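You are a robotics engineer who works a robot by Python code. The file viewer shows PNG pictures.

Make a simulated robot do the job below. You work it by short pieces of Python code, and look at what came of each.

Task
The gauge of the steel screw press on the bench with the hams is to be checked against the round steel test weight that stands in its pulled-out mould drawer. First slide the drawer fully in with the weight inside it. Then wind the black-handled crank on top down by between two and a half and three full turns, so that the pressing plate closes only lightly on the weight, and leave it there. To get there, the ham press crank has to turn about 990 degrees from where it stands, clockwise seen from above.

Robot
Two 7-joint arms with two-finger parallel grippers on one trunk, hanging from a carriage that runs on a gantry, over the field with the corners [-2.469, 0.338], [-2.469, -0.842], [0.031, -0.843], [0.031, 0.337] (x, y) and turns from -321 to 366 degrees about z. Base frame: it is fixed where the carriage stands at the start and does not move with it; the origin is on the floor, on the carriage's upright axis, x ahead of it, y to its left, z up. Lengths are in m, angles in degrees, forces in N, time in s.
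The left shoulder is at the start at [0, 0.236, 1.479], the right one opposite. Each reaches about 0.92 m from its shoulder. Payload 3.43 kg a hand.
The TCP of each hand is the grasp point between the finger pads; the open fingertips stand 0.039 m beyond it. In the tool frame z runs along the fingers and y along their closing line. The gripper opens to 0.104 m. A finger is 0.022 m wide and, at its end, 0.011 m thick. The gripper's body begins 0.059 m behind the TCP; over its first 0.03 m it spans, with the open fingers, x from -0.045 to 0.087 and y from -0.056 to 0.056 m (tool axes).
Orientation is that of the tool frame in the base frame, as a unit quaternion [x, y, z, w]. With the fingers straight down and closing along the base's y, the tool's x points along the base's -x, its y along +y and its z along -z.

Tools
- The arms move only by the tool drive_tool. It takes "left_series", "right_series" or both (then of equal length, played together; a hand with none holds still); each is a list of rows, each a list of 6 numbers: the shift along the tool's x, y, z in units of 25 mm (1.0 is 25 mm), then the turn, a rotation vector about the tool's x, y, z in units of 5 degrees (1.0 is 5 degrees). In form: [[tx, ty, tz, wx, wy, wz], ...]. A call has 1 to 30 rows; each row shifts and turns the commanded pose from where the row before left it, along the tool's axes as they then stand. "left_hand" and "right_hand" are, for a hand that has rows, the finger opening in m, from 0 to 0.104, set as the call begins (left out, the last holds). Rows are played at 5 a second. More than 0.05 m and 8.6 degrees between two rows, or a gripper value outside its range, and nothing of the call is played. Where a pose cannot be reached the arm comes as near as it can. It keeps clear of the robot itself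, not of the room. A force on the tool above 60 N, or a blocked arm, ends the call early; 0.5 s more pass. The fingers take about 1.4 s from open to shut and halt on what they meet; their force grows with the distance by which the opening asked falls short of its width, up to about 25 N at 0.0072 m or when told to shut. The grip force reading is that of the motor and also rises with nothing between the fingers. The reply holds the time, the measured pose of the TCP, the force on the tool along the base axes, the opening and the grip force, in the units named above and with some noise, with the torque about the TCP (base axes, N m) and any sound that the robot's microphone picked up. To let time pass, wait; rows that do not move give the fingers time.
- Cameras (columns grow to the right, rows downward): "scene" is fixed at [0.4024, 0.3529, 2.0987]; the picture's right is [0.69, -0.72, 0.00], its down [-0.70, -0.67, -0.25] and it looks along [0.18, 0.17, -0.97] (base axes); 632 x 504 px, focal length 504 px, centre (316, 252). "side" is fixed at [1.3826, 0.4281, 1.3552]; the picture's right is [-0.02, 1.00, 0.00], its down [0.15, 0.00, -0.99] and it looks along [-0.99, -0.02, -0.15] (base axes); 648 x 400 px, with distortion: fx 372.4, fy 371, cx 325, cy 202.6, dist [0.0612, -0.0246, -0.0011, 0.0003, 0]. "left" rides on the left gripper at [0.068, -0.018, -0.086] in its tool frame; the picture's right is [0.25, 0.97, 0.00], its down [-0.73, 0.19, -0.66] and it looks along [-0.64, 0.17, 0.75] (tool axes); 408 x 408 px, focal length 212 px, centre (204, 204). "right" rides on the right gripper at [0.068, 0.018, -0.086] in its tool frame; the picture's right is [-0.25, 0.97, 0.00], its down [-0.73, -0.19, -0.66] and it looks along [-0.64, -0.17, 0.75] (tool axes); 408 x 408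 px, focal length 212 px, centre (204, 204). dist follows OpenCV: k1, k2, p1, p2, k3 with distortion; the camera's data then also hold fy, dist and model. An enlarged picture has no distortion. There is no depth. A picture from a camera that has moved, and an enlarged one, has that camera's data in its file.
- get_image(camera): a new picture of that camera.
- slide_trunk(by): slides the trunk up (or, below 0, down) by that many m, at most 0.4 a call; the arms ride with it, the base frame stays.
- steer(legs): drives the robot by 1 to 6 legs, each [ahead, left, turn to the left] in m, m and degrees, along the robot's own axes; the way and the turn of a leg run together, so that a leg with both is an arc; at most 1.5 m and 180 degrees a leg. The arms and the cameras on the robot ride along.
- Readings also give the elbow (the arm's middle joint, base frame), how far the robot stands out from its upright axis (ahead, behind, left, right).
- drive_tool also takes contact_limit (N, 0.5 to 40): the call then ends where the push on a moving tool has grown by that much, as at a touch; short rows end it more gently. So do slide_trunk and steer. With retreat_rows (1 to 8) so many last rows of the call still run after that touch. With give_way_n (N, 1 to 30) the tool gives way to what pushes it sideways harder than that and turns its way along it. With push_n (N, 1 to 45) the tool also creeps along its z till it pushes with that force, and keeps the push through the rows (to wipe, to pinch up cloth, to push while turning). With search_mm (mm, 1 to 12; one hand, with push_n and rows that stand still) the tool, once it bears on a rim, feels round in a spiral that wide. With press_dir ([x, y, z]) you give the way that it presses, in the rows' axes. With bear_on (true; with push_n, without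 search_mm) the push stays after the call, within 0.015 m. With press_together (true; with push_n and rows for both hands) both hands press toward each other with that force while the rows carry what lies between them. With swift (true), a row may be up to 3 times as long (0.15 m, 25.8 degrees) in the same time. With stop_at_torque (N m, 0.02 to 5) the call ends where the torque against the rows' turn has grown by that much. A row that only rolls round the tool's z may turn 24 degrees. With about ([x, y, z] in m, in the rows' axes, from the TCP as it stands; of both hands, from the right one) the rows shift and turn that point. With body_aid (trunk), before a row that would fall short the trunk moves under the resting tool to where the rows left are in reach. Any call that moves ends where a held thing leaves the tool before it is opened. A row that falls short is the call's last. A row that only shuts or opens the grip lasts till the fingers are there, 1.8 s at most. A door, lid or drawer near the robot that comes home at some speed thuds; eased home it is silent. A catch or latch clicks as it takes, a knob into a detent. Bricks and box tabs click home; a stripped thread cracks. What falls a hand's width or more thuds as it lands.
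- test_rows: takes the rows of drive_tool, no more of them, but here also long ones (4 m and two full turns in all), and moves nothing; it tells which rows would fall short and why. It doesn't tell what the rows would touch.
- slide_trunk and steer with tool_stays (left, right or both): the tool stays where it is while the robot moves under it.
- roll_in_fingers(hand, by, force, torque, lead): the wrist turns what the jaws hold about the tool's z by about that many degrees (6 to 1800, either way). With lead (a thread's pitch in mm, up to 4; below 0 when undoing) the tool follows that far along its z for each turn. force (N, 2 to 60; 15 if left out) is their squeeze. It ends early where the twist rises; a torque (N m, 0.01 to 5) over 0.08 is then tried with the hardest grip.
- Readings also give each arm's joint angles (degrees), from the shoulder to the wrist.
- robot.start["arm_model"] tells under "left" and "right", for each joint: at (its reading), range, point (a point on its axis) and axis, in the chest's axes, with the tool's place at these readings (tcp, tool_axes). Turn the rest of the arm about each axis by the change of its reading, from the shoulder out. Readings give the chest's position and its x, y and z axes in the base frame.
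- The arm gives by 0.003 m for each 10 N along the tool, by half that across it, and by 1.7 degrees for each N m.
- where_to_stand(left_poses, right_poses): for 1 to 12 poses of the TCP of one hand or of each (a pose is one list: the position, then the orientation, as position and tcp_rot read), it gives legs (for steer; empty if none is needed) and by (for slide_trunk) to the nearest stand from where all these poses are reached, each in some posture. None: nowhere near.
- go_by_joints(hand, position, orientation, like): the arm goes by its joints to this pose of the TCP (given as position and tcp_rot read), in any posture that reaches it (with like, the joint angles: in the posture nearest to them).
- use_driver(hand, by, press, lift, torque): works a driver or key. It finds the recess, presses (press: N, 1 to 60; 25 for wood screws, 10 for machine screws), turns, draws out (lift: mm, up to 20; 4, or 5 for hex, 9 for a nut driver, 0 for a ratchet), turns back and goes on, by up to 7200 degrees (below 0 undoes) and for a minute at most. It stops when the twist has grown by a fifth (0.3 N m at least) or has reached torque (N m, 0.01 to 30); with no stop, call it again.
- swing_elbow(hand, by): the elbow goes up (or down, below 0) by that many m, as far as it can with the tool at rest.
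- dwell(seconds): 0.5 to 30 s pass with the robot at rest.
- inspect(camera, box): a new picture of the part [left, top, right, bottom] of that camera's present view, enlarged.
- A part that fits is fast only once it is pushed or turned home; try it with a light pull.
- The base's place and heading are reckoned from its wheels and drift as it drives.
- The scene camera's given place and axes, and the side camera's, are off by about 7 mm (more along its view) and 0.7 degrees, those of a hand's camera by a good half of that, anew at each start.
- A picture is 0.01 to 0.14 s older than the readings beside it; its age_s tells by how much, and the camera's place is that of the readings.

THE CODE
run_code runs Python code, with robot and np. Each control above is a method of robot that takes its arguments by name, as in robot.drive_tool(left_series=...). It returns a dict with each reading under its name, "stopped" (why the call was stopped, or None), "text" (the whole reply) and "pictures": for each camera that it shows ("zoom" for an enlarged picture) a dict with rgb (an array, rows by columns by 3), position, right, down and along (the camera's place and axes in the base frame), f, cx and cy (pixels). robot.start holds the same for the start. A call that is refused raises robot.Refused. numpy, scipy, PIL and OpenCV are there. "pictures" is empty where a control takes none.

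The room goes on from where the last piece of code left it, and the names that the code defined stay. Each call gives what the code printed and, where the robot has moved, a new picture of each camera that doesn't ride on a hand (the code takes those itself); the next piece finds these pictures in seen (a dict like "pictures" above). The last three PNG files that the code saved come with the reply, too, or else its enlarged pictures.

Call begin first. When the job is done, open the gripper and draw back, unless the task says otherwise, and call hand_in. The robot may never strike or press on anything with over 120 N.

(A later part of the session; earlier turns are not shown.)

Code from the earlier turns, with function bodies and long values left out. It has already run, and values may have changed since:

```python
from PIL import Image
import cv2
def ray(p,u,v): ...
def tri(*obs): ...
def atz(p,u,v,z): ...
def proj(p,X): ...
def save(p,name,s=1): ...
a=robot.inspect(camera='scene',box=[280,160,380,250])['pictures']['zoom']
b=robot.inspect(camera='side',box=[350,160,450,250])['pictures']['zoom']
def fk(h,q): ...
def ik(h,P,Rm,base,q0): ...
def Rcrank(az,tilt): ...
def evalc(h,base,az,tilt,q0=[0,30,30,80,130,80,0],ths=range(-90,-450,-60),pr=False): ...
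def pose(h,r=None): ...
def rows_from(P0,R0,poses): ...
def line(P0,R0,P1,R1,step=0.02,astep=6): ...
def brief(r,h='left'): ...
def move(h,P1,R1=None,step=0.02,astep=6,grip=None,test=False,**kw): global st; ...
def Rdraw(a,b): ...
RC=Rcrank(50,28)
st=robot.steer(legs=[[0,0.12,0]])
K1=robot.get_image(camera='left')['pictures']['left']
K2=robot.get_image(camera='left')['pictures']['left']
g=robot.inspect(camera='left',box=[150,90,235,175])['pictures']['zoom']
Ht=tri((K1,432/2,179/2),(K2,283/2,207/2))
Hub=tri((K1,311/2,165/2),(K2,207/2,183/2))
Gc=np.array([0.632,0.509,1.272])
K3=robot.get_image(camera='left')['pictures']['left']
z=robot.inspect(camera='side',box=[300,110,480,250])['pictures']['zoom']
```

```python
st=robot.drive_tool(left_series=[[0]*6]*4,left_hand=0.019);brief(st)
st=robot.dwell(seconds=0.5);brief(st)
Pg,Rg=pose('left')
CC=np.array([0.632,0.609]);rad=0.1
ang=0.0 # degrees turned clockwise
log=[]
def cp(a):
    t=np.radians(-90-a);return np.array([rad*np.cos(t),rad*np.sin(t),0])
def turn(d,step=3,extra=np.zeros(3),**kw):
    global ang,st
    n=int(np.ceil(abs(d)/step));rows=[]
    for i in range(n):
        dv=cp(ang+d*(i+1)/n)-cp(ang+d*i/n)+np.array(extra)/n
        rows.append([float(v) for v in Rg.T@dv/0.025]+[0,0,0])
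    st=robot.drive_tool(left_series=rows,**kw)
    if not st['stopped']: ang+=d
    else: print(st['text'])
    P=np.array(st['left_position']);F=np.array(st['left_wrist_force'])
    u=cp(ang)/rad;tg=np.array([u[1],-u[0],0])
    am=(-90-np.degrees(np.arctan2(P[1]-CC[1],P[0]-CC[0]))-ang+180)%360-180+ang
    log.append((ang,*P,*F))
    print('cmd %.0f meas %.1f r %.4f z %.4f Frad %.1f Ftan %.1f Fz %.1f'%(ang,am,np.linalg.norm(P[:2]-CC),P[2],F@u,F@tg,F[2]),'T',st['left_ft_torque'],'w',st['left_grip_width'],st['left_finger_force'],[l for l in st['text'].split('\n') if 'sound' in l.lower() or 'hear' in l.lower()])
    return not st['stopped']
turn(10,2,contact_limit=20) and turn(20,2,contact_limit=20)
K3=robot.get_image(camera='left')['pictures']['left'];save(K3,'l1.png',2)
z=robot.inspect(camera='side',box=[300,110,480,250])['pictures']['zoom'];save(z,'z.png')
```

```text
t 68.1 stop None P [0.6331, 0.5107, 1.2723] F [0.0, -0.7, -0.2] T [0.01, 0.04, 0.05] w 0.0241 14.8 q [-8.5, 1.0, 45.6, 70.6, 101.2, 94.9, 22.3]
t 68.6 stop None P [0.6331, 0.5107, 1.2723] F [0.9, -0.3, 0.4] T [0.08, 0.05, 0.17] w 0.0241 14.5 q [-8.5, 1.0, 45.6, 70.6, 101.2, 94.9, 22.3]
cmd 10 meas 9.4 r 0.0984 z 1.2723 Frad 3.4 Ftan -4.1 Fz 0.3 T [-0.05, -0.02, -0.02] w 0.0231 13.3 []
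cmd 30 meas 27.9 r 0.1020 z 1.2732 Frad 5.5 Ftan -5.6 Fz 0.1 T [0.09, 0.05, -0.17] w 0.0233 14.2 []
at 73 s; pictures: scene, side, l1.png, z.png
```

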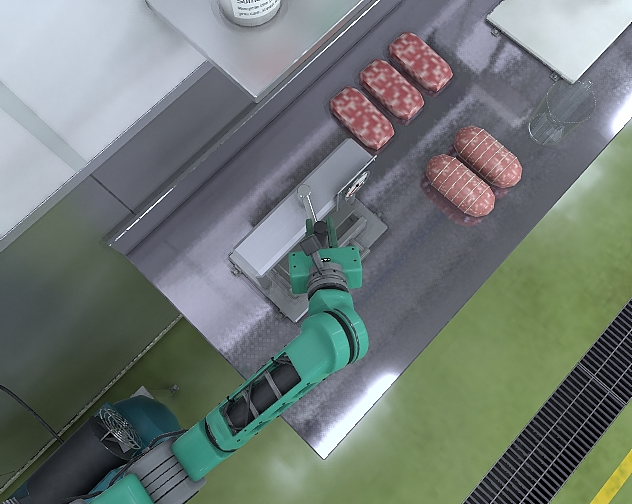

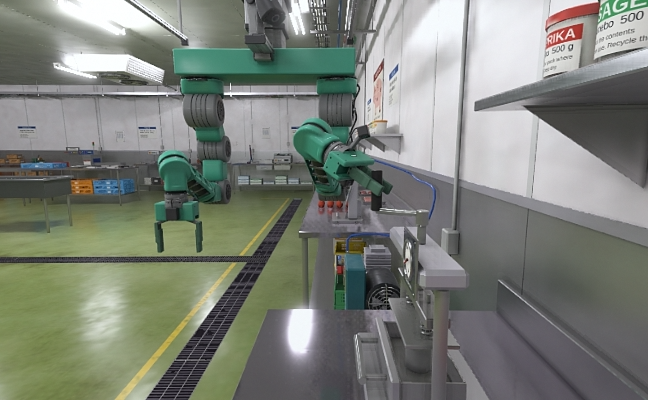

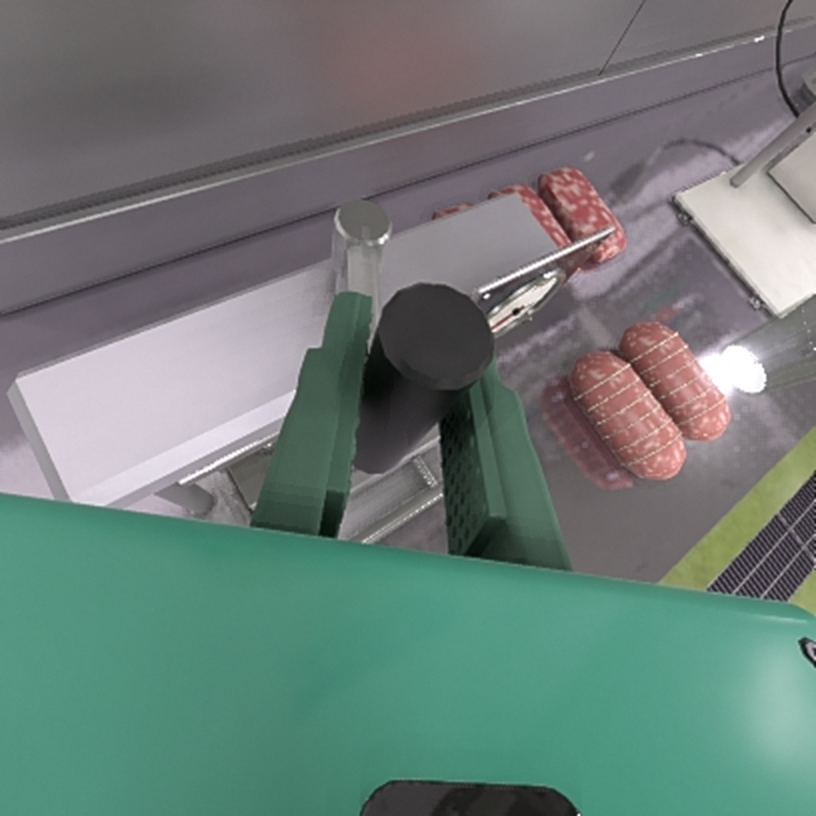

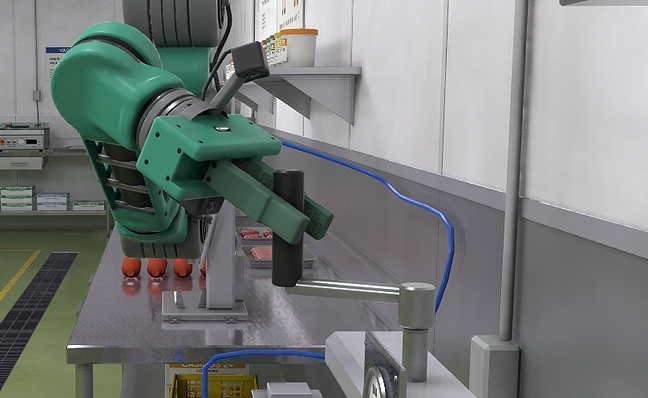

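```python
crops=[K3['rgb'][110:260,140:290]]
def crop():
    p=robot.get_image(camera='left')['pictures']['left'];crops.append(p['rgb'][110:260,140:290]);return p
def sheet(n=6):
    cs=[c.astype(np.uint8) for c in crops[-n:]]
    while len(cs)%3:cs.append(np.zeros_like(cs[0]))
    im=np.vstack([np.hstack(cs[i:i+3]) for i in range(0,len(cs),3)])
    Image.fromarray(im).resize((im.shape[1]*2,im.shape[0]*2),Image.LANCZOS).save('sheet.png')
for i in range(4):
    ok=turn(30,2.5,contact_limit=22);crop()
    if not ok or np.linalg.norm(st['left_wrist_force'])>18:break
sheet()
z=robot.inspect(camera='side',box=[330,90,510,250])['pictures']['zoom'];save(z,'z.png')
```

```text
cmd 60 meas 58.4 r 0.0983 z 1.2730 Frad 0.1 Ftan -3.0 Fz -0.2 T [0.06, 0.04, 0.02] w 0.0224 11.7 []
cmd 90 meas 89.5 r 0.0974 z 1.2734 Frad -2.2 Ftan -4.3 Fz 1.1 T [0.06, 0.05, -0.12] w 0.024 15.2 []
cmd 120 meas 119.9 r 0.0991 z 1.2730 Frad -1.6 Ftan -5.3 Fz -0.1 T [0.04, -0.1, -0.14] w 0.0232 13.9 []
cmd 150 meas 150.7 r 0.1029 z 1.2740 Frad 4.5 Ftan -3.2 Fz -0.1 T [0.08, 0.07, -0.06] w 0.0232 13.5 []
at 84 s; pictures: scene, side, sheet.png, z.png
```

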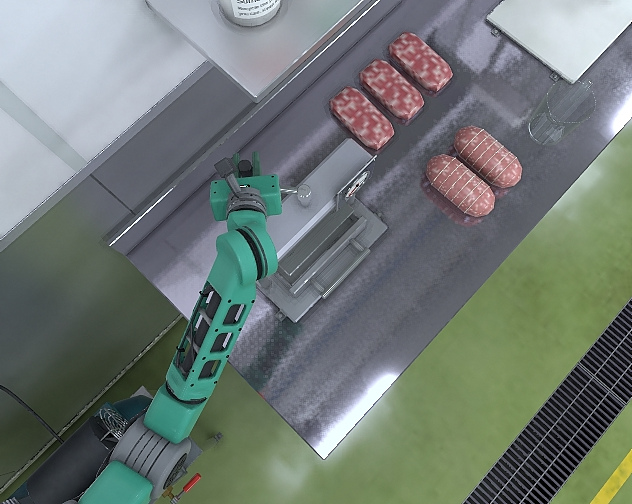

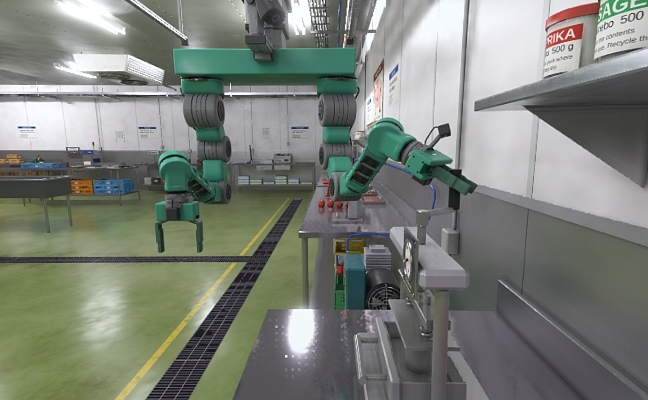

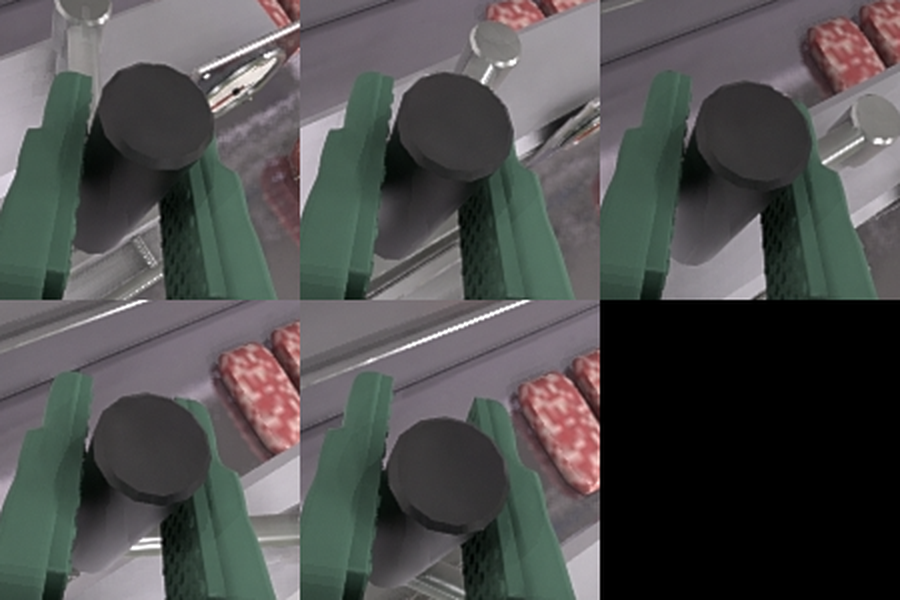

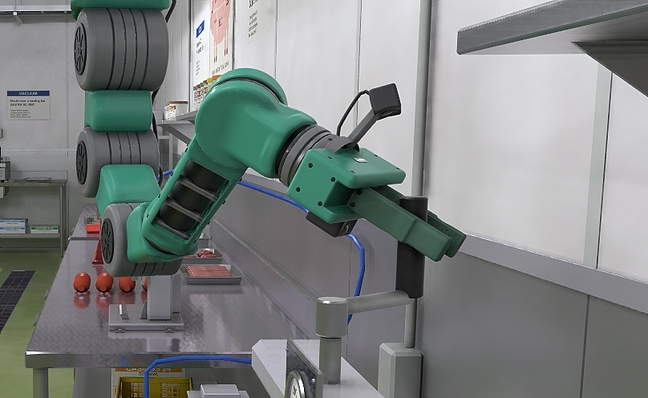

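```python
for i in range(3):
    ok=turn(25,2.5,contact_limit=22);crop()
    if not ok or np.linalg.norm(st['left_wrist_force'])>18:break
sheet(3)
z=robot.inspect(camera='side',box=[330,80,530,250])['pictures']['zoom'];save(z,'z.png')
```

```text
cmd 175 meas 174.9 r 0.1096 z 1.2734 Frad 17.1 Ftan -6.9 Fz -0.6 T [-0.2, -0.14, -0.45] w 0.0238 14.3 []
at 87 s; pictures: scene, side, sheet.png, z.png
```

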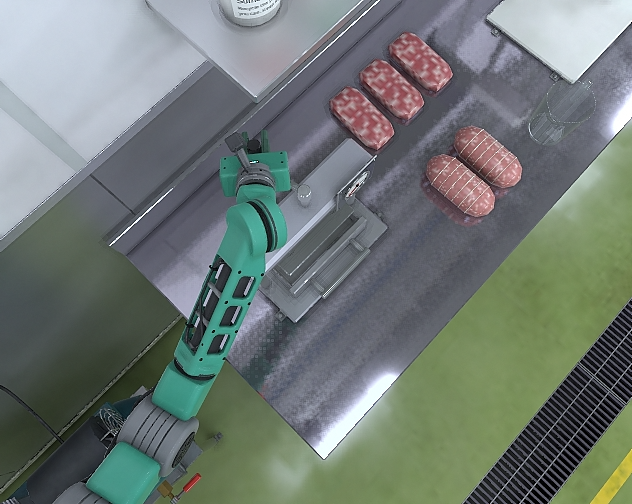

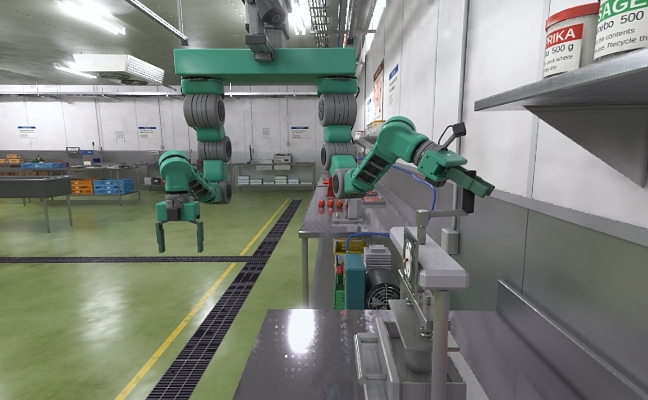

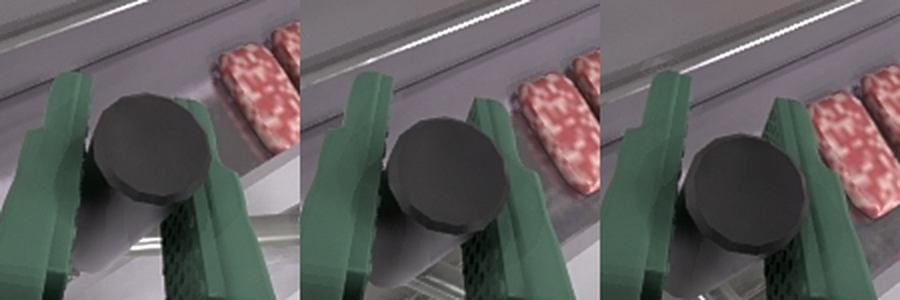

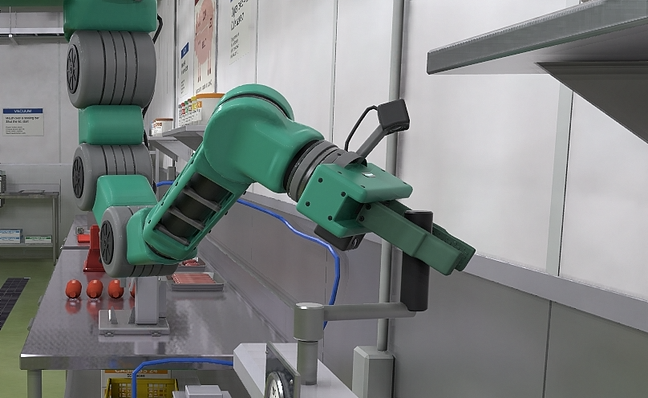

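```python
u=cp(ang)/rad
st=robot.drive_tool(left_series=[[float(v) for v in Rg.T@(u*0.003)/0.025]+[0,0,0]]*3);brief(st)
st=robot.drive_tool(left_series=[[0]*6]*3,left_hand=0.045);brief(st)
p=crop();save(p,'l1.png',2)
z=robot.inspect(camera='side',box=[330,80,530,250])['pictures']['zoom'];save(z,'z.png')
def atx(p,u,v,x):
    o,d=ray(p,u,v);return o+d*(x-o[0])/d[0]
print('shelf underside',atx(z,428,73,0.633),'cam top',atx(z,400,99,0.585),'handle top',atx(z,418,212,0.61))
```

```text
t 87.5 stop None P [0.6236, 0.719, 1.2741] F [-4.9, 0.9, -0.3] T [0.01, 0.02, -0.19] w 0.0242 14.2 q [15.7, 2.7, 43.3, 71.7, 125.1, 76.5, 12.0]
t 89.3 stop None P [0.6232, 0.7193, 1.2745] F [-0.2, -0.4, 0.1] T [0.0, 0.03, -0.02] w 0.0445 0.1 q [15.8, 2.7, 43.3, 71.6, 125.1, 76.5, 12.0]
shelf underside [0.633  0.7027 1.4229] cam top [0.585  0.6969 1.4047] handle top [0.61   0.7094 1.306 ]
at 89 s; pictures: scene, side, l1.png, z.png
```

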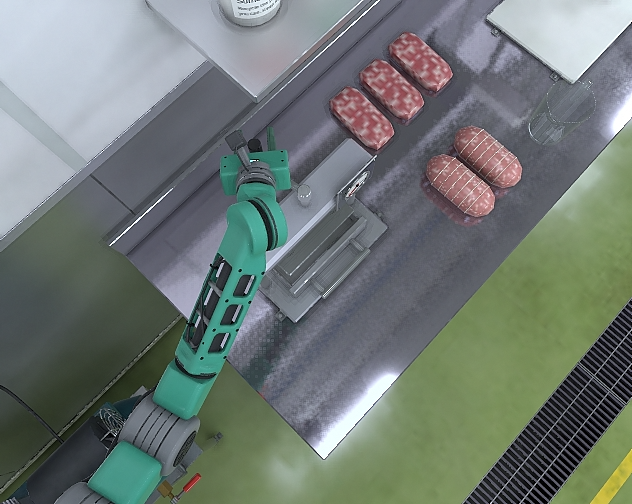

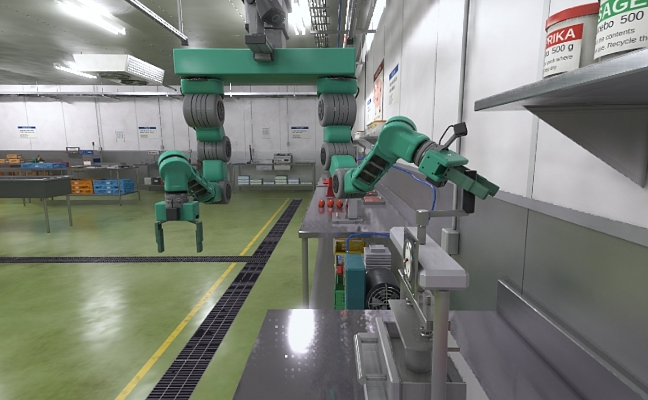

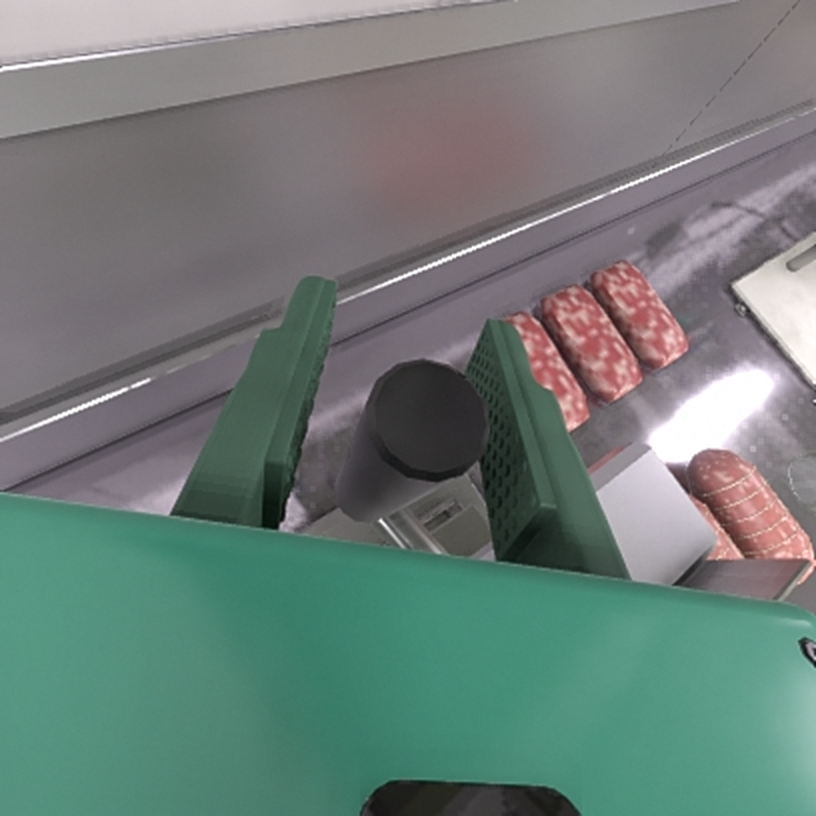

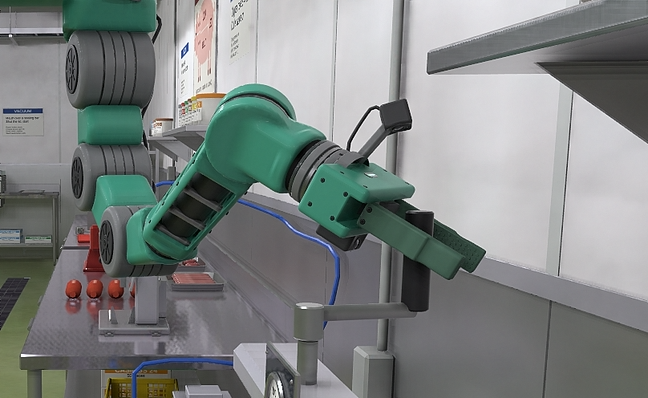

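```python
H=atz(p,429/2,417/2,1.3035);print(H,np.linalg.norm(H[:2]-CC))
print('ref',atz(K3,435/2,335/2,1.3035))
a_now=(-90-np.degrees(np.arctan2(H[1]-CC[1],H[0]-CC[0])))%360;print(a_now)
base=list(st['chest position'])+[0.2];C=np.array([0.632,0.609,1.269])
for az in (70,30):print(az,evalc('left',base,az,28,pr=True))
```

```text
[0.6123 0.7083 1.3035] 0.10122913106433781
ref [0.5837 0.5207 1.3035]
168.75253099610322
-90 [-11.  14.  42.  56.  82. 113.  29.] 0.0 [0.21 0.4  1.26] [0.33 0.38 1.27] [0.57 0.33 1.37]
-150 [ -7.  -4.  42.  82.  83. 115.  20.] 0.0 [0.14 0.42 1.22] [0.26 0.41 1.24] [0.48 0.38 1.37]
-210 [  5.  -2.  37.  85.  95. 103.  19.] 0.0 [0.14 0.45 1.21] [0.26 0.46 1.24] [0.48 0.48 1.37]
-270 [  9.  14.  39.  59. 101.  92.  28.] 0.0 [0.21 0.47 1.26] [0.33 0.49 1.27] [0.57 0.53 1.37]
-330 [ 4. 41. 17. 48. 97. 92. 37.] 0.0 [0.28 0.46 1.3 ] [0.41 0.46 1.3 ] [0.65 0.48 1.37]
-390 [ -5.  41.  17.  48.  89. 102.  38.] 0.0 [0.28 0.41 1.31] [0.41 0.4  1.3 ] [0.65 0.38 1.37]
70 (43, np.float64(0.0), array([-11.,  -4.,  17.,  48.,  82.,  92.,  19.]), array([  9.,  41.,  42.,  85., 101., 115.,  38.]))
-90 [ -3.  -1.  31.  92. 126.  81.   7.] 0.0 [0.13 0.43 1.2 ] [0.25 0.43 1.23] [0.47 0.41 1.37]
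-150 [  4. -19.  36. 108. 133.  80.  -0.] 0.0 [0.05 0.44 1.18] [0.17 0.45 1.22] [0.38 0.46 1.37]
-210 [ 19. -13.  32. 106. 148.  75. -11.] 0.0 [0.07 0.46 1.18] [0.18 0.49 1.22] [0.38 0.56 1.37]
-270 [ 21.   8.  23.  90. 152.  71. -11.] 0.0 [0.15 0.49 1.2 ] [0.27 0.53 1.24] [0.47 0.61 1.37]
-330 [ 13.  19.  26.  71. 144.  66.   0.] 0.0 [0.21 0.48 1.24] [0.33 0.51 1.26] [0.55 0.56 1.37]
-390 [  3.  11.  38.  66. 133.  69.  10.] 0.0 [0.2  0.45 1.24] [0.32 0.45 1.26] [0.55 0.46 1.37]
30 (12, np.float64(0.0), array([ -3., -19.,  23.,  66., 126.,  66., -11.]), array([ 21.,  19.,  38., 108., 152.,  81.,  10.]))
at 89 s; pictures: none, as the robot has not moved
```

```python
ang=a_now;ZG=1.268;AZ0=72
def PP(a):return np.array([CC[0],CC[1],ZG])+cp(a)
def report(tag):
    P=np.array(st['left_position']);F=np.array(st['left_wrist_force'])
    u=cp(ang)/rad;tg=np.array([u[1],-u[0],0])
    am=(-90-np.degrees(np.arctan2(P[1]-CC[1],P[0]-CC[0]))-ang+180)%360-180+ang
    print(tag,'cmd %.0f meas %.1f r %.4f z %.4f Frad %.1f Ftan %.1f Fz %.1f'%(ang,am,np.linalg.norm(P[:2]-CC),P[2],F@u,F@tg,F[2]),'T',st['left_ft_torque'],'w',st['left_grip_width'],st['left_finger_force'],'q5',st['left_joint angles'][4],[l for l in st['text'].split('\n') if 'sound' in l.lower() or 'hear' in l.lower()])
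def regrip(az=AZ0):
    global st
    P0,R0=pose('left')
    rows=rows_from(P0,R0,line(P0,R0,PP(ang),Rcrank(az,28),0.004,4))+[[0]*6]
    st=robot.drive_tool(left_series=rows,left_hand=0.045,contact_limit=8)
    if st['stopped']:print(st['text']);return False
    st=robot.drive_tool(left_series=[[0]*6]*3,left_hand=0.016);report('  grip')
    return not st['stopped'] and 0.02<st['left_grip_width']<0.027
def sweep(d,az=AZ0,limit=20):
    global st,ang
    n=int(np.ceil(abs(d)/3))
    rows=rows_from(PP(ang),Rcrank(az,28),[(PP(ang+d*i/n),Rcrank(az-d*i/n,28)) for i in range(1,n+1)])
    t=robot.test_rows(left_series=rows)['text']
    if 'every row' not in t:print(t);return False
    st=robot.drive_tool(left_series=rows,contact_limit=limit)
    if st['stopped']:print(st['text']);return False
    ang+=d;report('turn');return True
def release():
    global st
    st=robot.drive_tool(left_series=[[0]*6]*2,left_hand=0.045)
def stroke(d=39):
    if not regrip():return False
    if not sweep(d):return False
    ok=np.linalg.norm(st['left_wrist_force'])<16
    crop();release();return ok
stroke() and stroke()
p=crop();sheet(3);save(p,'l1.png',2)
z=robot.inspect(camera='side',box=[330,80,530,250])['pictures']['zoom'];save(z,'z.png')
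```

```text
grip cmd 169 meas 168.2 r 0.0997 z 1.2676 Frad -0.3 Ftan 0.3 Fz 0.2 T [0.0, 0.01, 0.0] w 0.0228 24.6 q5 98.1 []
turn cmd 208 meas 207.9 r 0.0993 z 1.2664 Frad -4.2 Ftan 0.3 Fz -0.3 T [-0.02, 0.12, 0.31] w 0.0234 24.9 q5 144.3 []
  grip cmd 208 meas 207.5 r 0.1023 z 1.2669 Frad 0.1 Ftan -4.0 Fz 1.0 T [-0.02, -0.02, 0.02] w 0.0237 25.1 q5 98.4 []
turn cmd 247 meas 245.7 r 0.1022 z 1.2680 Frad 4.2 Ftan -1.8 Fz 0.0 T [0.01, -0.01, 0.19] w 0.0237 24.5 q5 139.5 []
at 107 s; pictures: scene, side, sheet.png, l1.png, z.png
```

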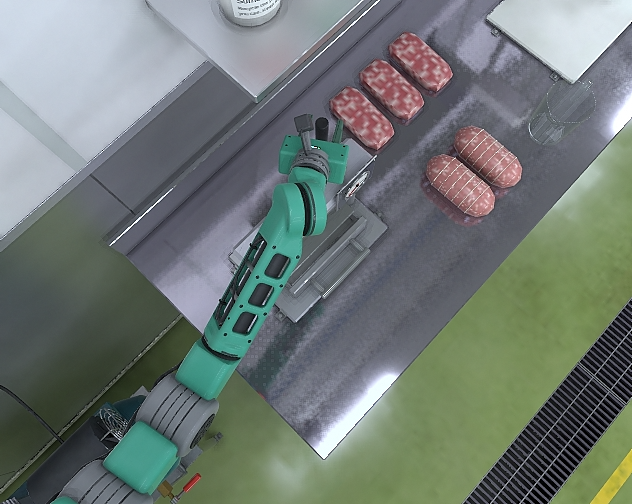

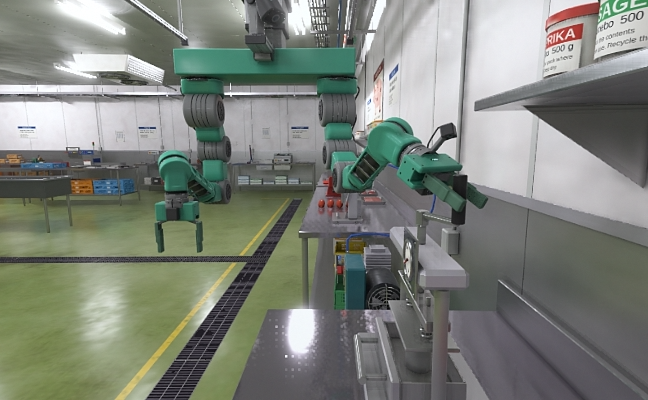

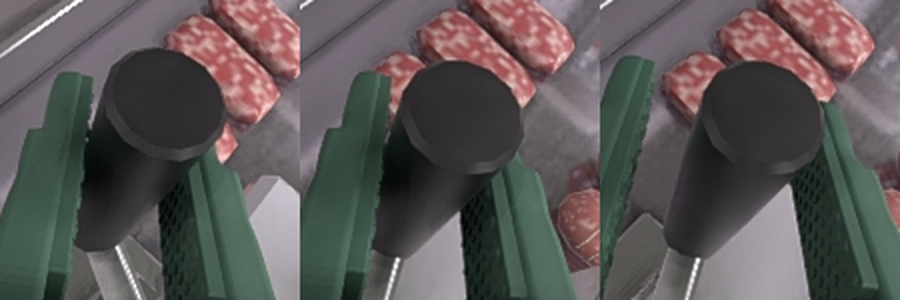

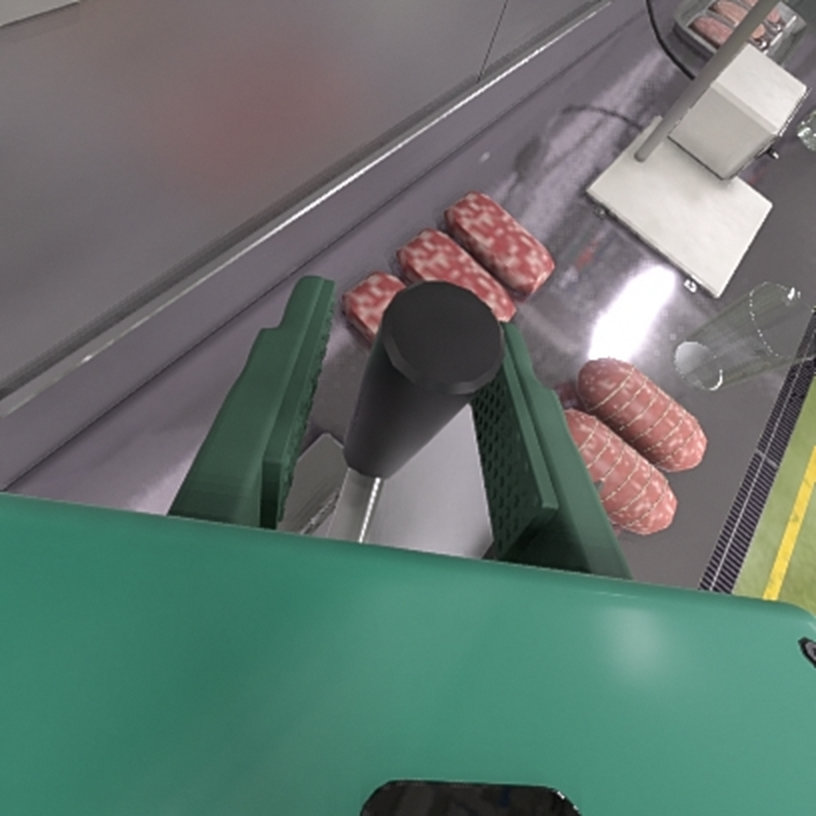

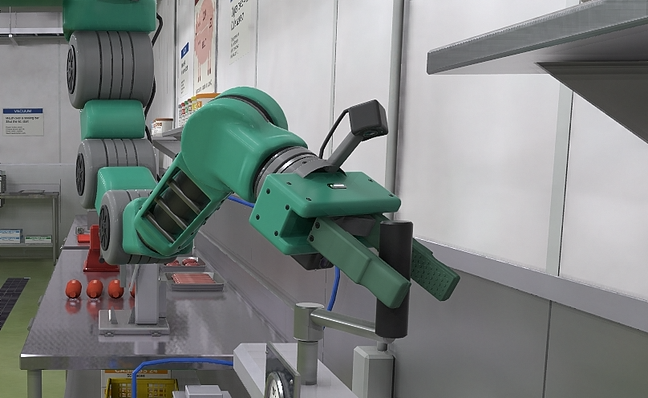

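```python
for i in range(6):
    if not stroke():break
sheet(6)
side1=robot.inspect(camera='side',box=[350,160,500,400])['pictures']['zoom'];save(side1,'z.png')
```

```text
grip cmd 247 meas 247.2 r 0.0980 z 1.2674 Frad -5.3 Ftan -2.7 Fz 0.9 T [0.01, 0.01, -0.06] w 0.024 24.3 q5 94.8 []
turn cmd 286 meas 286.6 r 0.0991 z 1.2681 Frad 3.1 Ftan -4.1 Fz -0.9 T [-0.16, 0.11, -0.1] w 0.024 25.2 q5 131.5 []
  grip cmd 286 meas 285.7 r 0.0996 z 1.2671 Frad 0.1 Ftan 0.2 Fz -0.2 T [0.01, 0.08, -0.04] w 0.0239 19.7 q5 90.3 []
turn cmd 325 meas 324.3 r 0.1005 z 1.2679 Frad 2.3 Ftan -4.4 Fz -0.5 T [0.02, 0.07, -0.12] w 0.0239 24.7 q5 125.6 []
  grip cmd 325 meas 324.3 r 0.1005 z 1.2666 Frad 5.2 Ftan -3.3 Fz -0.2 T [0.02, 0.31, -0.12] w 0.0234 25.1 q5 84.7 []
turn cmd 364 meas 362.7 r 0.1003 z 1.2686 Frad 2.5 Ftan -5.2 Fz -0.1 T [0.05, -0.01, -0.25] w 0.0234 24.6 q5 122.1 []
  grip cmd 364 meas 364.7 r 0.0983 z 1.2669 Frad -0.3 Ftan -0.7 Fz 1.3 T [-0.12, 0.15, -0.04] w 0.0232 24.4 q5 79.6 []
turn cmd 403 meas 401.5 r 0.0992 z 1.2700 Frad -0.7 Ftan -6.7 Fz 0.3 T [0.03, 0.19, -0.28] w 0.0232 24.5 q5 125.1 []
  grip cmd 403 meas 403.4 r 0.1011 z 1.2691 Frad -1.1 Ftan 0.3 Fz 0.4 T [0.02, 0.0, -0.03] w 0.0227 24.3 q5 78.1 []
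turn cmd 442 meas 439.7 r 0.0999 z 1.2678 Frad -6.3 Ftan -4.8 Fz 0.8 T [0.06, 0.01, -0.26] w 0.0223 23.8 q5 134.2 []
  grip cmd 442 meas 442.7 r 0.1003 z 1.2692 Frad -12.1 Ftan -0.9 Fz -0.3 T [0.02, 0.0, 0.18] w 0.0228 24.7 q5 84.4 []
turn cmd 481 meas 480.1 r 0.0966 z 1.2686 Frad -18.9 Ftan 1.0 Fz -0.3 T [0.09, 0.14, 0.37] w 0.0228 24.9 q5 143.1 []
at 162 s; pictures: scene, side, sheet.png, z.png
```

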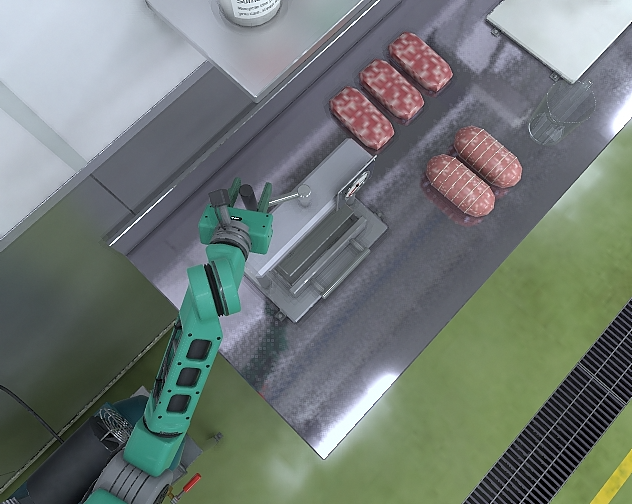

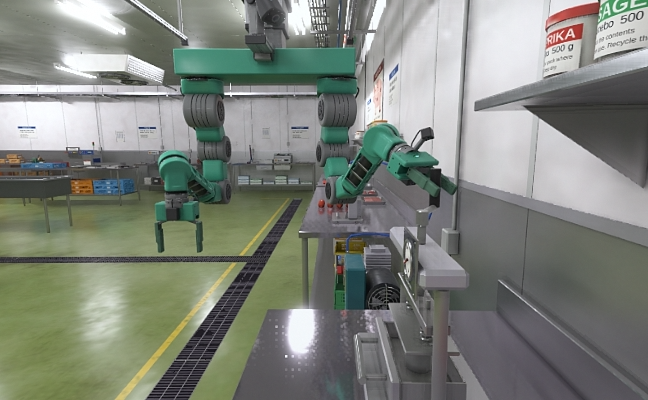

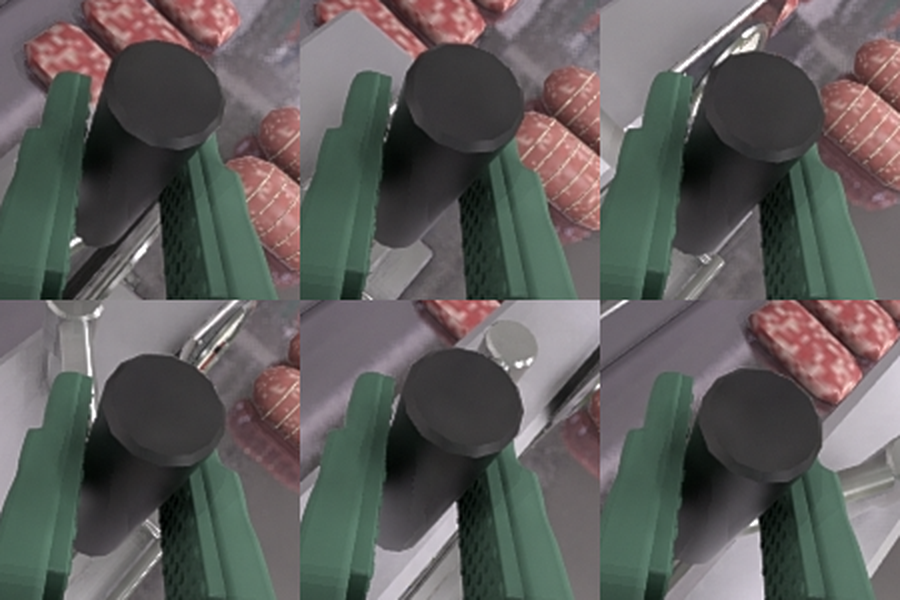

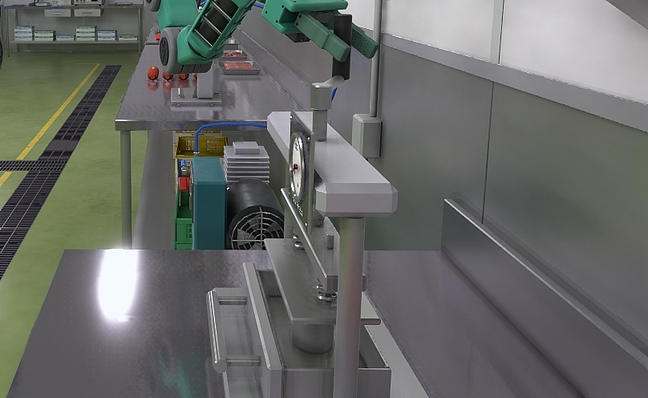

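```python
CC=np.array([0.633,0.609]);rad=0.099
def ease(az=AZ0):
    global st
    F=np.array(st['left_wrist_force']);u=cp(ang)/rad;fr=F@u
    if abs(fr)>4:
        dv=u*np.clip(fr*0.00025,-0.004,0.004)
        st=robot.drive_tool(left_series=[[float(v) for v in Rcrank(az,28).T@dv/0.025]+[0,0,0],[0]*6,[0]*6]);report('  ease')
def stroke(d=39):
    if not regrip():return False
    ease()
    if not sweep(d):return False
    ok=np.linalg.norm(st['left_wrist_force'])<18
    crop();release();return ok
for i in range(7):
    if not stroke():break
sheet(6)
side2=robot.inspect(camera='side',box=[350,160,500,400])['pictures']['zoom'];save(side2,'z.png')
```

```text
grip cmd 481 meas 481.9 r 0.1030 z 1.2670 Frad -9.8 Ftan 2.6 Fz 0.6 T [0.02, 0.02, 0.08] w 0.0233 24.8 q5 94.1 []
  ease cmd 481 meas 481.9 r 0.1030 z 1.2670 Frad -5.0 Ftan 3.5 Fz -0.1 T [-0.01, 0.05, 0.04] w 0.0233 24.8 q5 94.0 []
turn cmd 520 meas 518.3 r 0.1008 z 1.2681 Frad -3.4 Ftan -0.9 Fz -0.6 T [-0.02, 0.23, 0.18] w 0.0233 25.1 q5 149.0 []
  grip cmd 520 meas 519.3 r 0.1063 z 1.2660 Frad 12.1 Ftan -4.5 Fz 0.3 T [-0.03, -0.14, -0.15] w 0.024 20.2 q5 98.3 []
  ease cmd 520 meas 519.6 r 0.1063 z 1.2660 Frad 7.7 Ftan -3.8 Fz -0.3 T [-0.03, -0.12, -0.17] w 0.024 20.4 q5 98.5 []
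turn cmd 559 meas 557.2 r 0.1031 z 1.2668 Frad 6.2 Ftan -3.1 Fz 0.9 T [-0.01, -0.06, 0.03] w 0.024 20.1 q5 147.0 []
  grip cmd 559 meas 558.8 r 0.0977 z 1.2703 Frad 3.3 Ftan -2.1 Fz -0.9 T [-0.01, -0.02, -0.01] w 0.0239 19.9 q5 98.3 []
turn cmd 598 meas 598.9 r 0.0989 z 1.2690 Frad 0.2 Ftan -2.9 Fz 0.6 T [-0.02, -0.04, 0.04] w 0.0239 20.3 q5 140.3 []
  grip cmd 598 meas 597.8 r 0.0981 z 1.2708 Frad -1.1 Ftan -0.3 Fz -0.1 T [0.03, -0.01, 0.03] w 0.0239 25.1 q5 95.3 []
turn cmd 637 meas 636.3 r 0.0991 z 1.2708 Frad 0.6 Ftan -3.7 Fz 0.9 T [-0.05, 0.06, -0.03] w 0.0237 24.0 q5 132.9 []
  grip cmd 637 meas 636.7 r 0.0997 z 1.2674 Frad -5.1 Ftan 0.2 Fz 0.2 T [0.13, -0.22, -0.06] w 0.0235 24.4 q5 91.0 []
  ease cmd 637 meas 636.7 r 0.0997 z 1.2674 Frad -1.1 Ftan 0.3 Fz -0.5 T [0.15, -0.17, -0.01] w 0.0235 24.7 q5 91.0 []
turn cmd 676 meas 674.3 r 0.1000 z 1.2667 Frad 3.1 Ftan -4.5 Fz -0.2 T [0.0, -0.05, -0.17] w 0.0235 23.9 q5 126.8 []
  grip cmd 676 meas 677.3 r 0.1025 z 1.2673 Frad 6.1 Ftan -4.3 Fz 0.9 T [-0.01, 0.03, -0.08] w 0.0229 24.8 q5 85.6 []
  ease cmd 676 meas 677.3 r 0.1025 z 1.2673 Frad 2.4 Ftan -3.8 Fz -0.2 T [-0.01, -0.01, -0.11] w 0.0229 25.0 q5 85.6 []
turn cmd 715 meas 714.0 r 0.1029 z 1.2675 Frad 1.5 Ftan -6.1 Fz -0.3 T [-0.01, 0.04, -0.31] w 0.0222 23.6 q5 122.5 []
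  grip cmd 715 meas 715.7 r 0.1002 z 1.2690 Frad 2.0 Ftan -3.2 Fz 0.8 T [0.02, 0.0, 0.01] w 0.0222 19.9 q5 79.6 []
turn cmd 754 meas 754.0 r 0.1011 z 1.2685 Frad -2.5 Ftan -3.2 Fz 0.0 T [-0.01, 0.02, -0.11] w 0.0222 20.2 q5 122.6 []
at 228 s; pictures: scene, side, sheet.png, z.png
```

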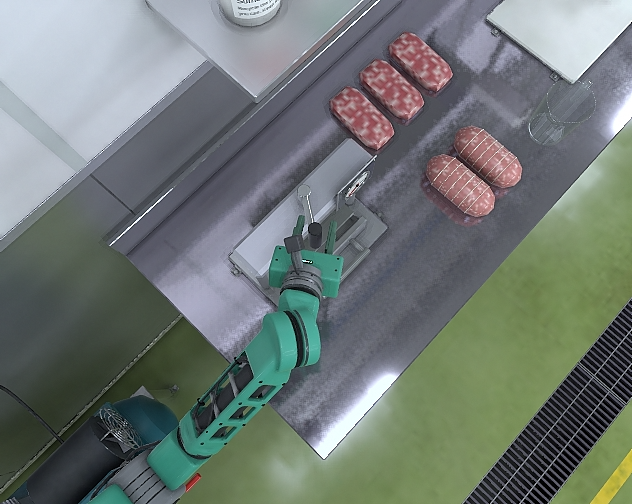

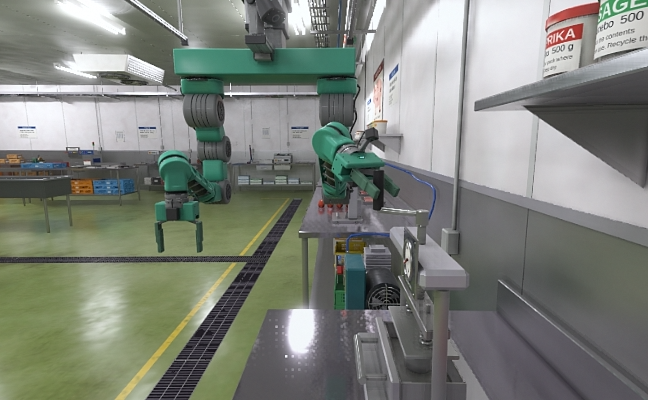

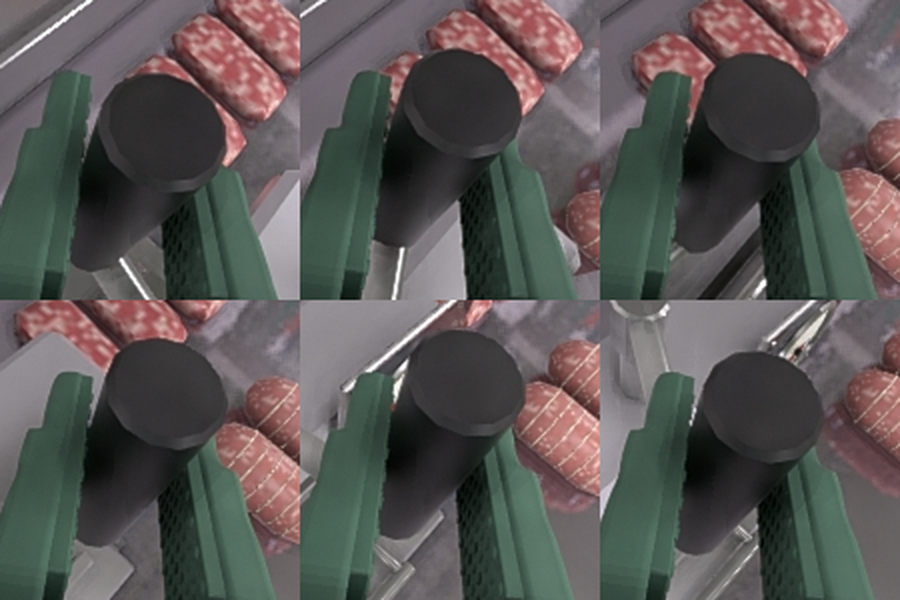

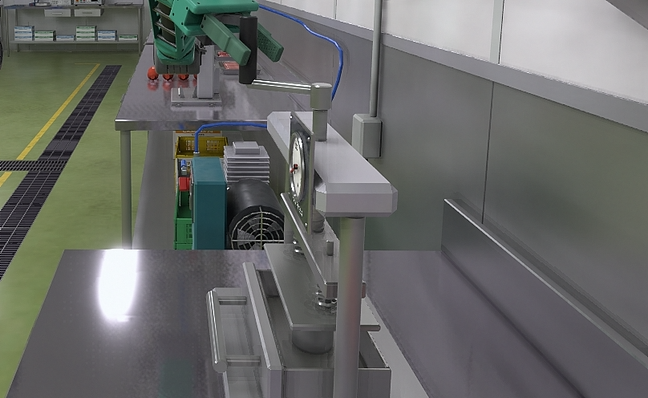

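```python
gs=[]
def gauge():
    g=robot.inspect(camera='scene',box=[333,162,381,210])['pictures']['zoom']
    im=g['rgb'];h,w=im.shape[:2];im=im[:,(w-h)//2:(w+h)//2]
    im=cv2.resize(im.astype(np.uint8),(340,340),interpolation=cv2.INTER_AREA).copy()
    cv2.putText(im,'%.0f'%ang,(5,25),cv2.FONT_HERSHEY_SIMPLEX,0.8,(255,255,0),2);gs.append(im)
def gsheet(n):Image.fromarray(np.hstack(gs[-n:])).save('gs.png')
for i in range(4):
    ok=stroke();gauge()
    if not ok:break
gsheet(4);sheet(4)
side3=robot.inspect(camera='side',box=[350,160,500,400])['pictures']['zoom'];save(side3,'z.png')
```

```text
grip cmd 754 meas 754.2 r 0.0997 z 1.2677 Frad 0.3 Ftan -0.6 Fz 0.8 T [0.05, -0.01, -0.02] w 0.0228 24.7 q5 78.1 []
turn cmd 793 meas 791.6 r 0.1016 z 1.2677 Frad -3.1 Ftan -1.8 Fz -0.4 T [0.03, -0.01, -0.01] w 0.0231 24.8 q5 131.0 []
  grip cmd 793 meas 792.8 r 0.1006 z 1.2670 Frad 5.2 Ftan 1.2 Fz 0.3 T [-0.04, 0.02, -0.03] w 0.0234 25.0 q5 83.2 []
  ease cmd 793 meas 792.8 r 0.1006 z 1.2670 Frad -1.2 Ftan 3.2 Fz 0.3 T [-0.04, -0.02, -0.05] w 0.0234 24.8 q5 83.2 []
turn cmd 832 meas 830.5 r 0.0989 z 1.2660 Frad -5.0 Ftan -0.8 Fz -0.3 T [0.08, -0.11, -0.02] w 0.0234 25.3 q5 142.7 []
  grip cmd 832 meas 832.5 r 0.1016 z 1.2693 Frad 2.9 Ftan 1.6 Fz -0.3 T [-0.03, 0.01, 0.0] w 0.0242 24.6 q5 91.1 []
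turn cmd 871 meas 869.9 r 0.1001 z 1.2692 Frad -0.0 Ftan -1.8 Fz 0.6 T [0.06, -0.05, 0.11] w 0.0242 24.2 q5 147.5 []
  grip cmd 871 meas 869.7 r 0.1037 z 1.2667 Frad 8.1 Ftan -4.3 Fz -0.5 T [-0.02, -0.06, -0.12] w 0.0241 24.7 q5 97.7 []
  ease cmd 871 meas 869.7 r 0.1037 z 1.2667 Frad 5.6 Ftan -4.3 Fz -0.5 T [-0.04, -0.08, -0.09] w 0.0241 24.7 q5 97.8 []
turn cmd 910 meas 908.4 r 0.1012 z 1.2672 Frad 0.7 Ftan -2.0 Fz -0.3 T [0.0, -0.13, 0.07] w 0.0241 24.4 q5 147.8 []
at 265 s; pictures: scene, side, gs.png, sheet.png, z.png
```

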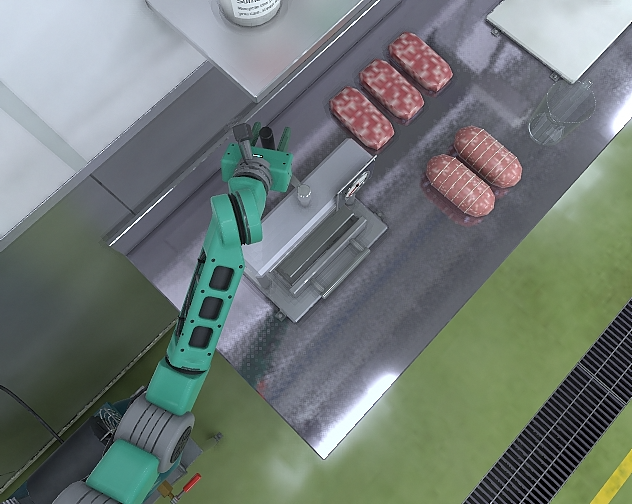

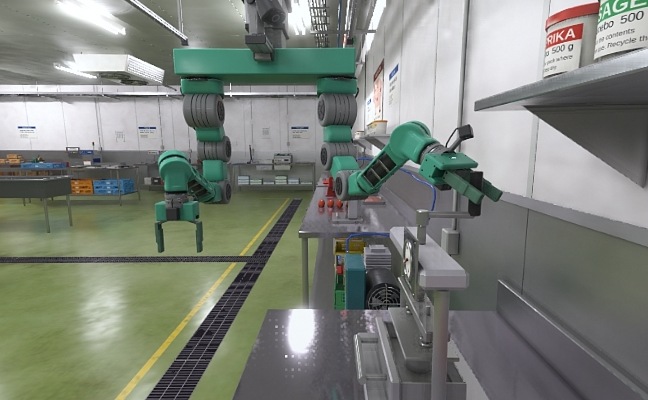

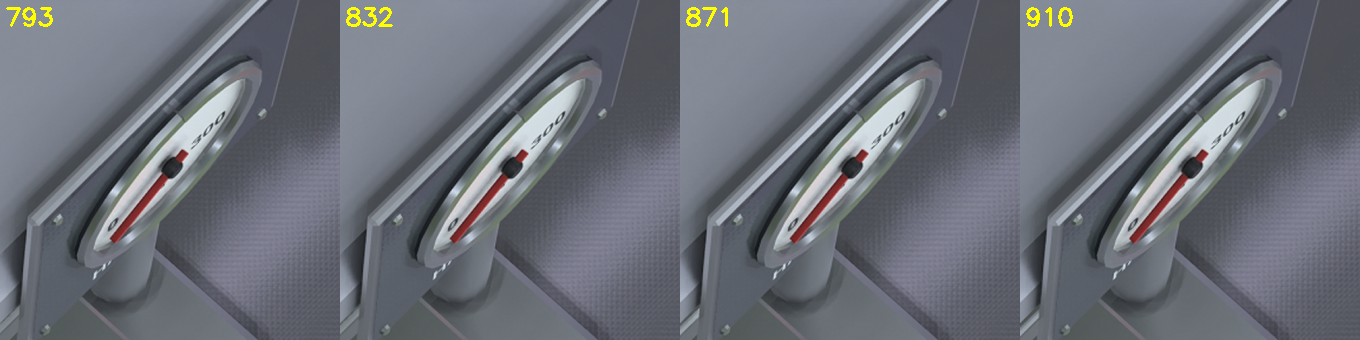

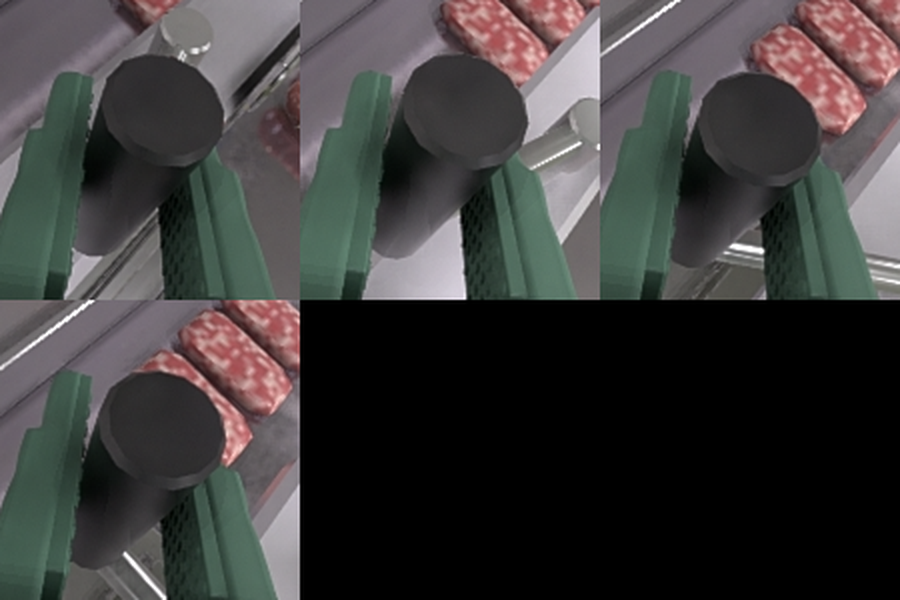

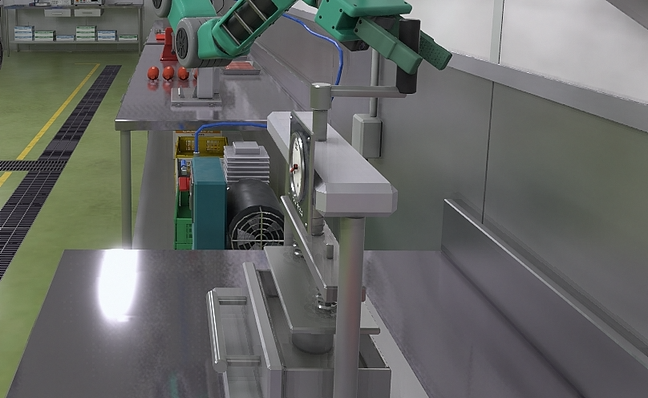

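```python
ss=[]
def sgauge():
    g=robot.inspect(camera='side',box=[390,235,430,290])['pictures']['zoom']
    im=g['rgb'];h,w=im.shape[:2];im=im[:,(w-h)//2:(w+h)//2]
    im=cv2.resize(im.astype(np.uint8),(340,340),interpolation=cv2.INTER_AREA).copy()
    cv2.putText(im,'%.0f'%ang,(5,25),cv2.FONT_HERSHEY_SIMPLEX,0.8,(255,255,0),2);ss.append(im)
sgauge()
if regrip():
    ease()
    if sweep(20):
        gauge();sgauge()
        if sweep(20,az=AZ0-20):
            gauge();sgauge();release()
Image.fromarray(np.vstack([np.hstack(gs[-3:]),np.hstack(ss[-3:])])).save('gs.png')
```

```text
grip cmd 910 meas 908.8 r 0.0979 z 1.2653 Frad 2.4 Ftan -2.1 Fz -0.5 T [-0.03, -0.1, 0.06] w 0.0234 25.2 q5 98.7 []
turn cmd 930 meas 928.4 r 0.0995 z 1.2655 Frad 2.0 Ftan -2.9 Fz -0.3 T [0.02, -0.11, 0.06] w 0.0234 24.4 q5 118.9 []
turn cmd 950 meas 949.4 r 0.0992 z 1.2655 Frad 4.4 Ftan -2.6 Fz -0.3 T [-0.05, -0.03, 0.09] w 0.0234 24.5 q5 143.3 []
at 274 s; pictures: scene, side, gs.png
```

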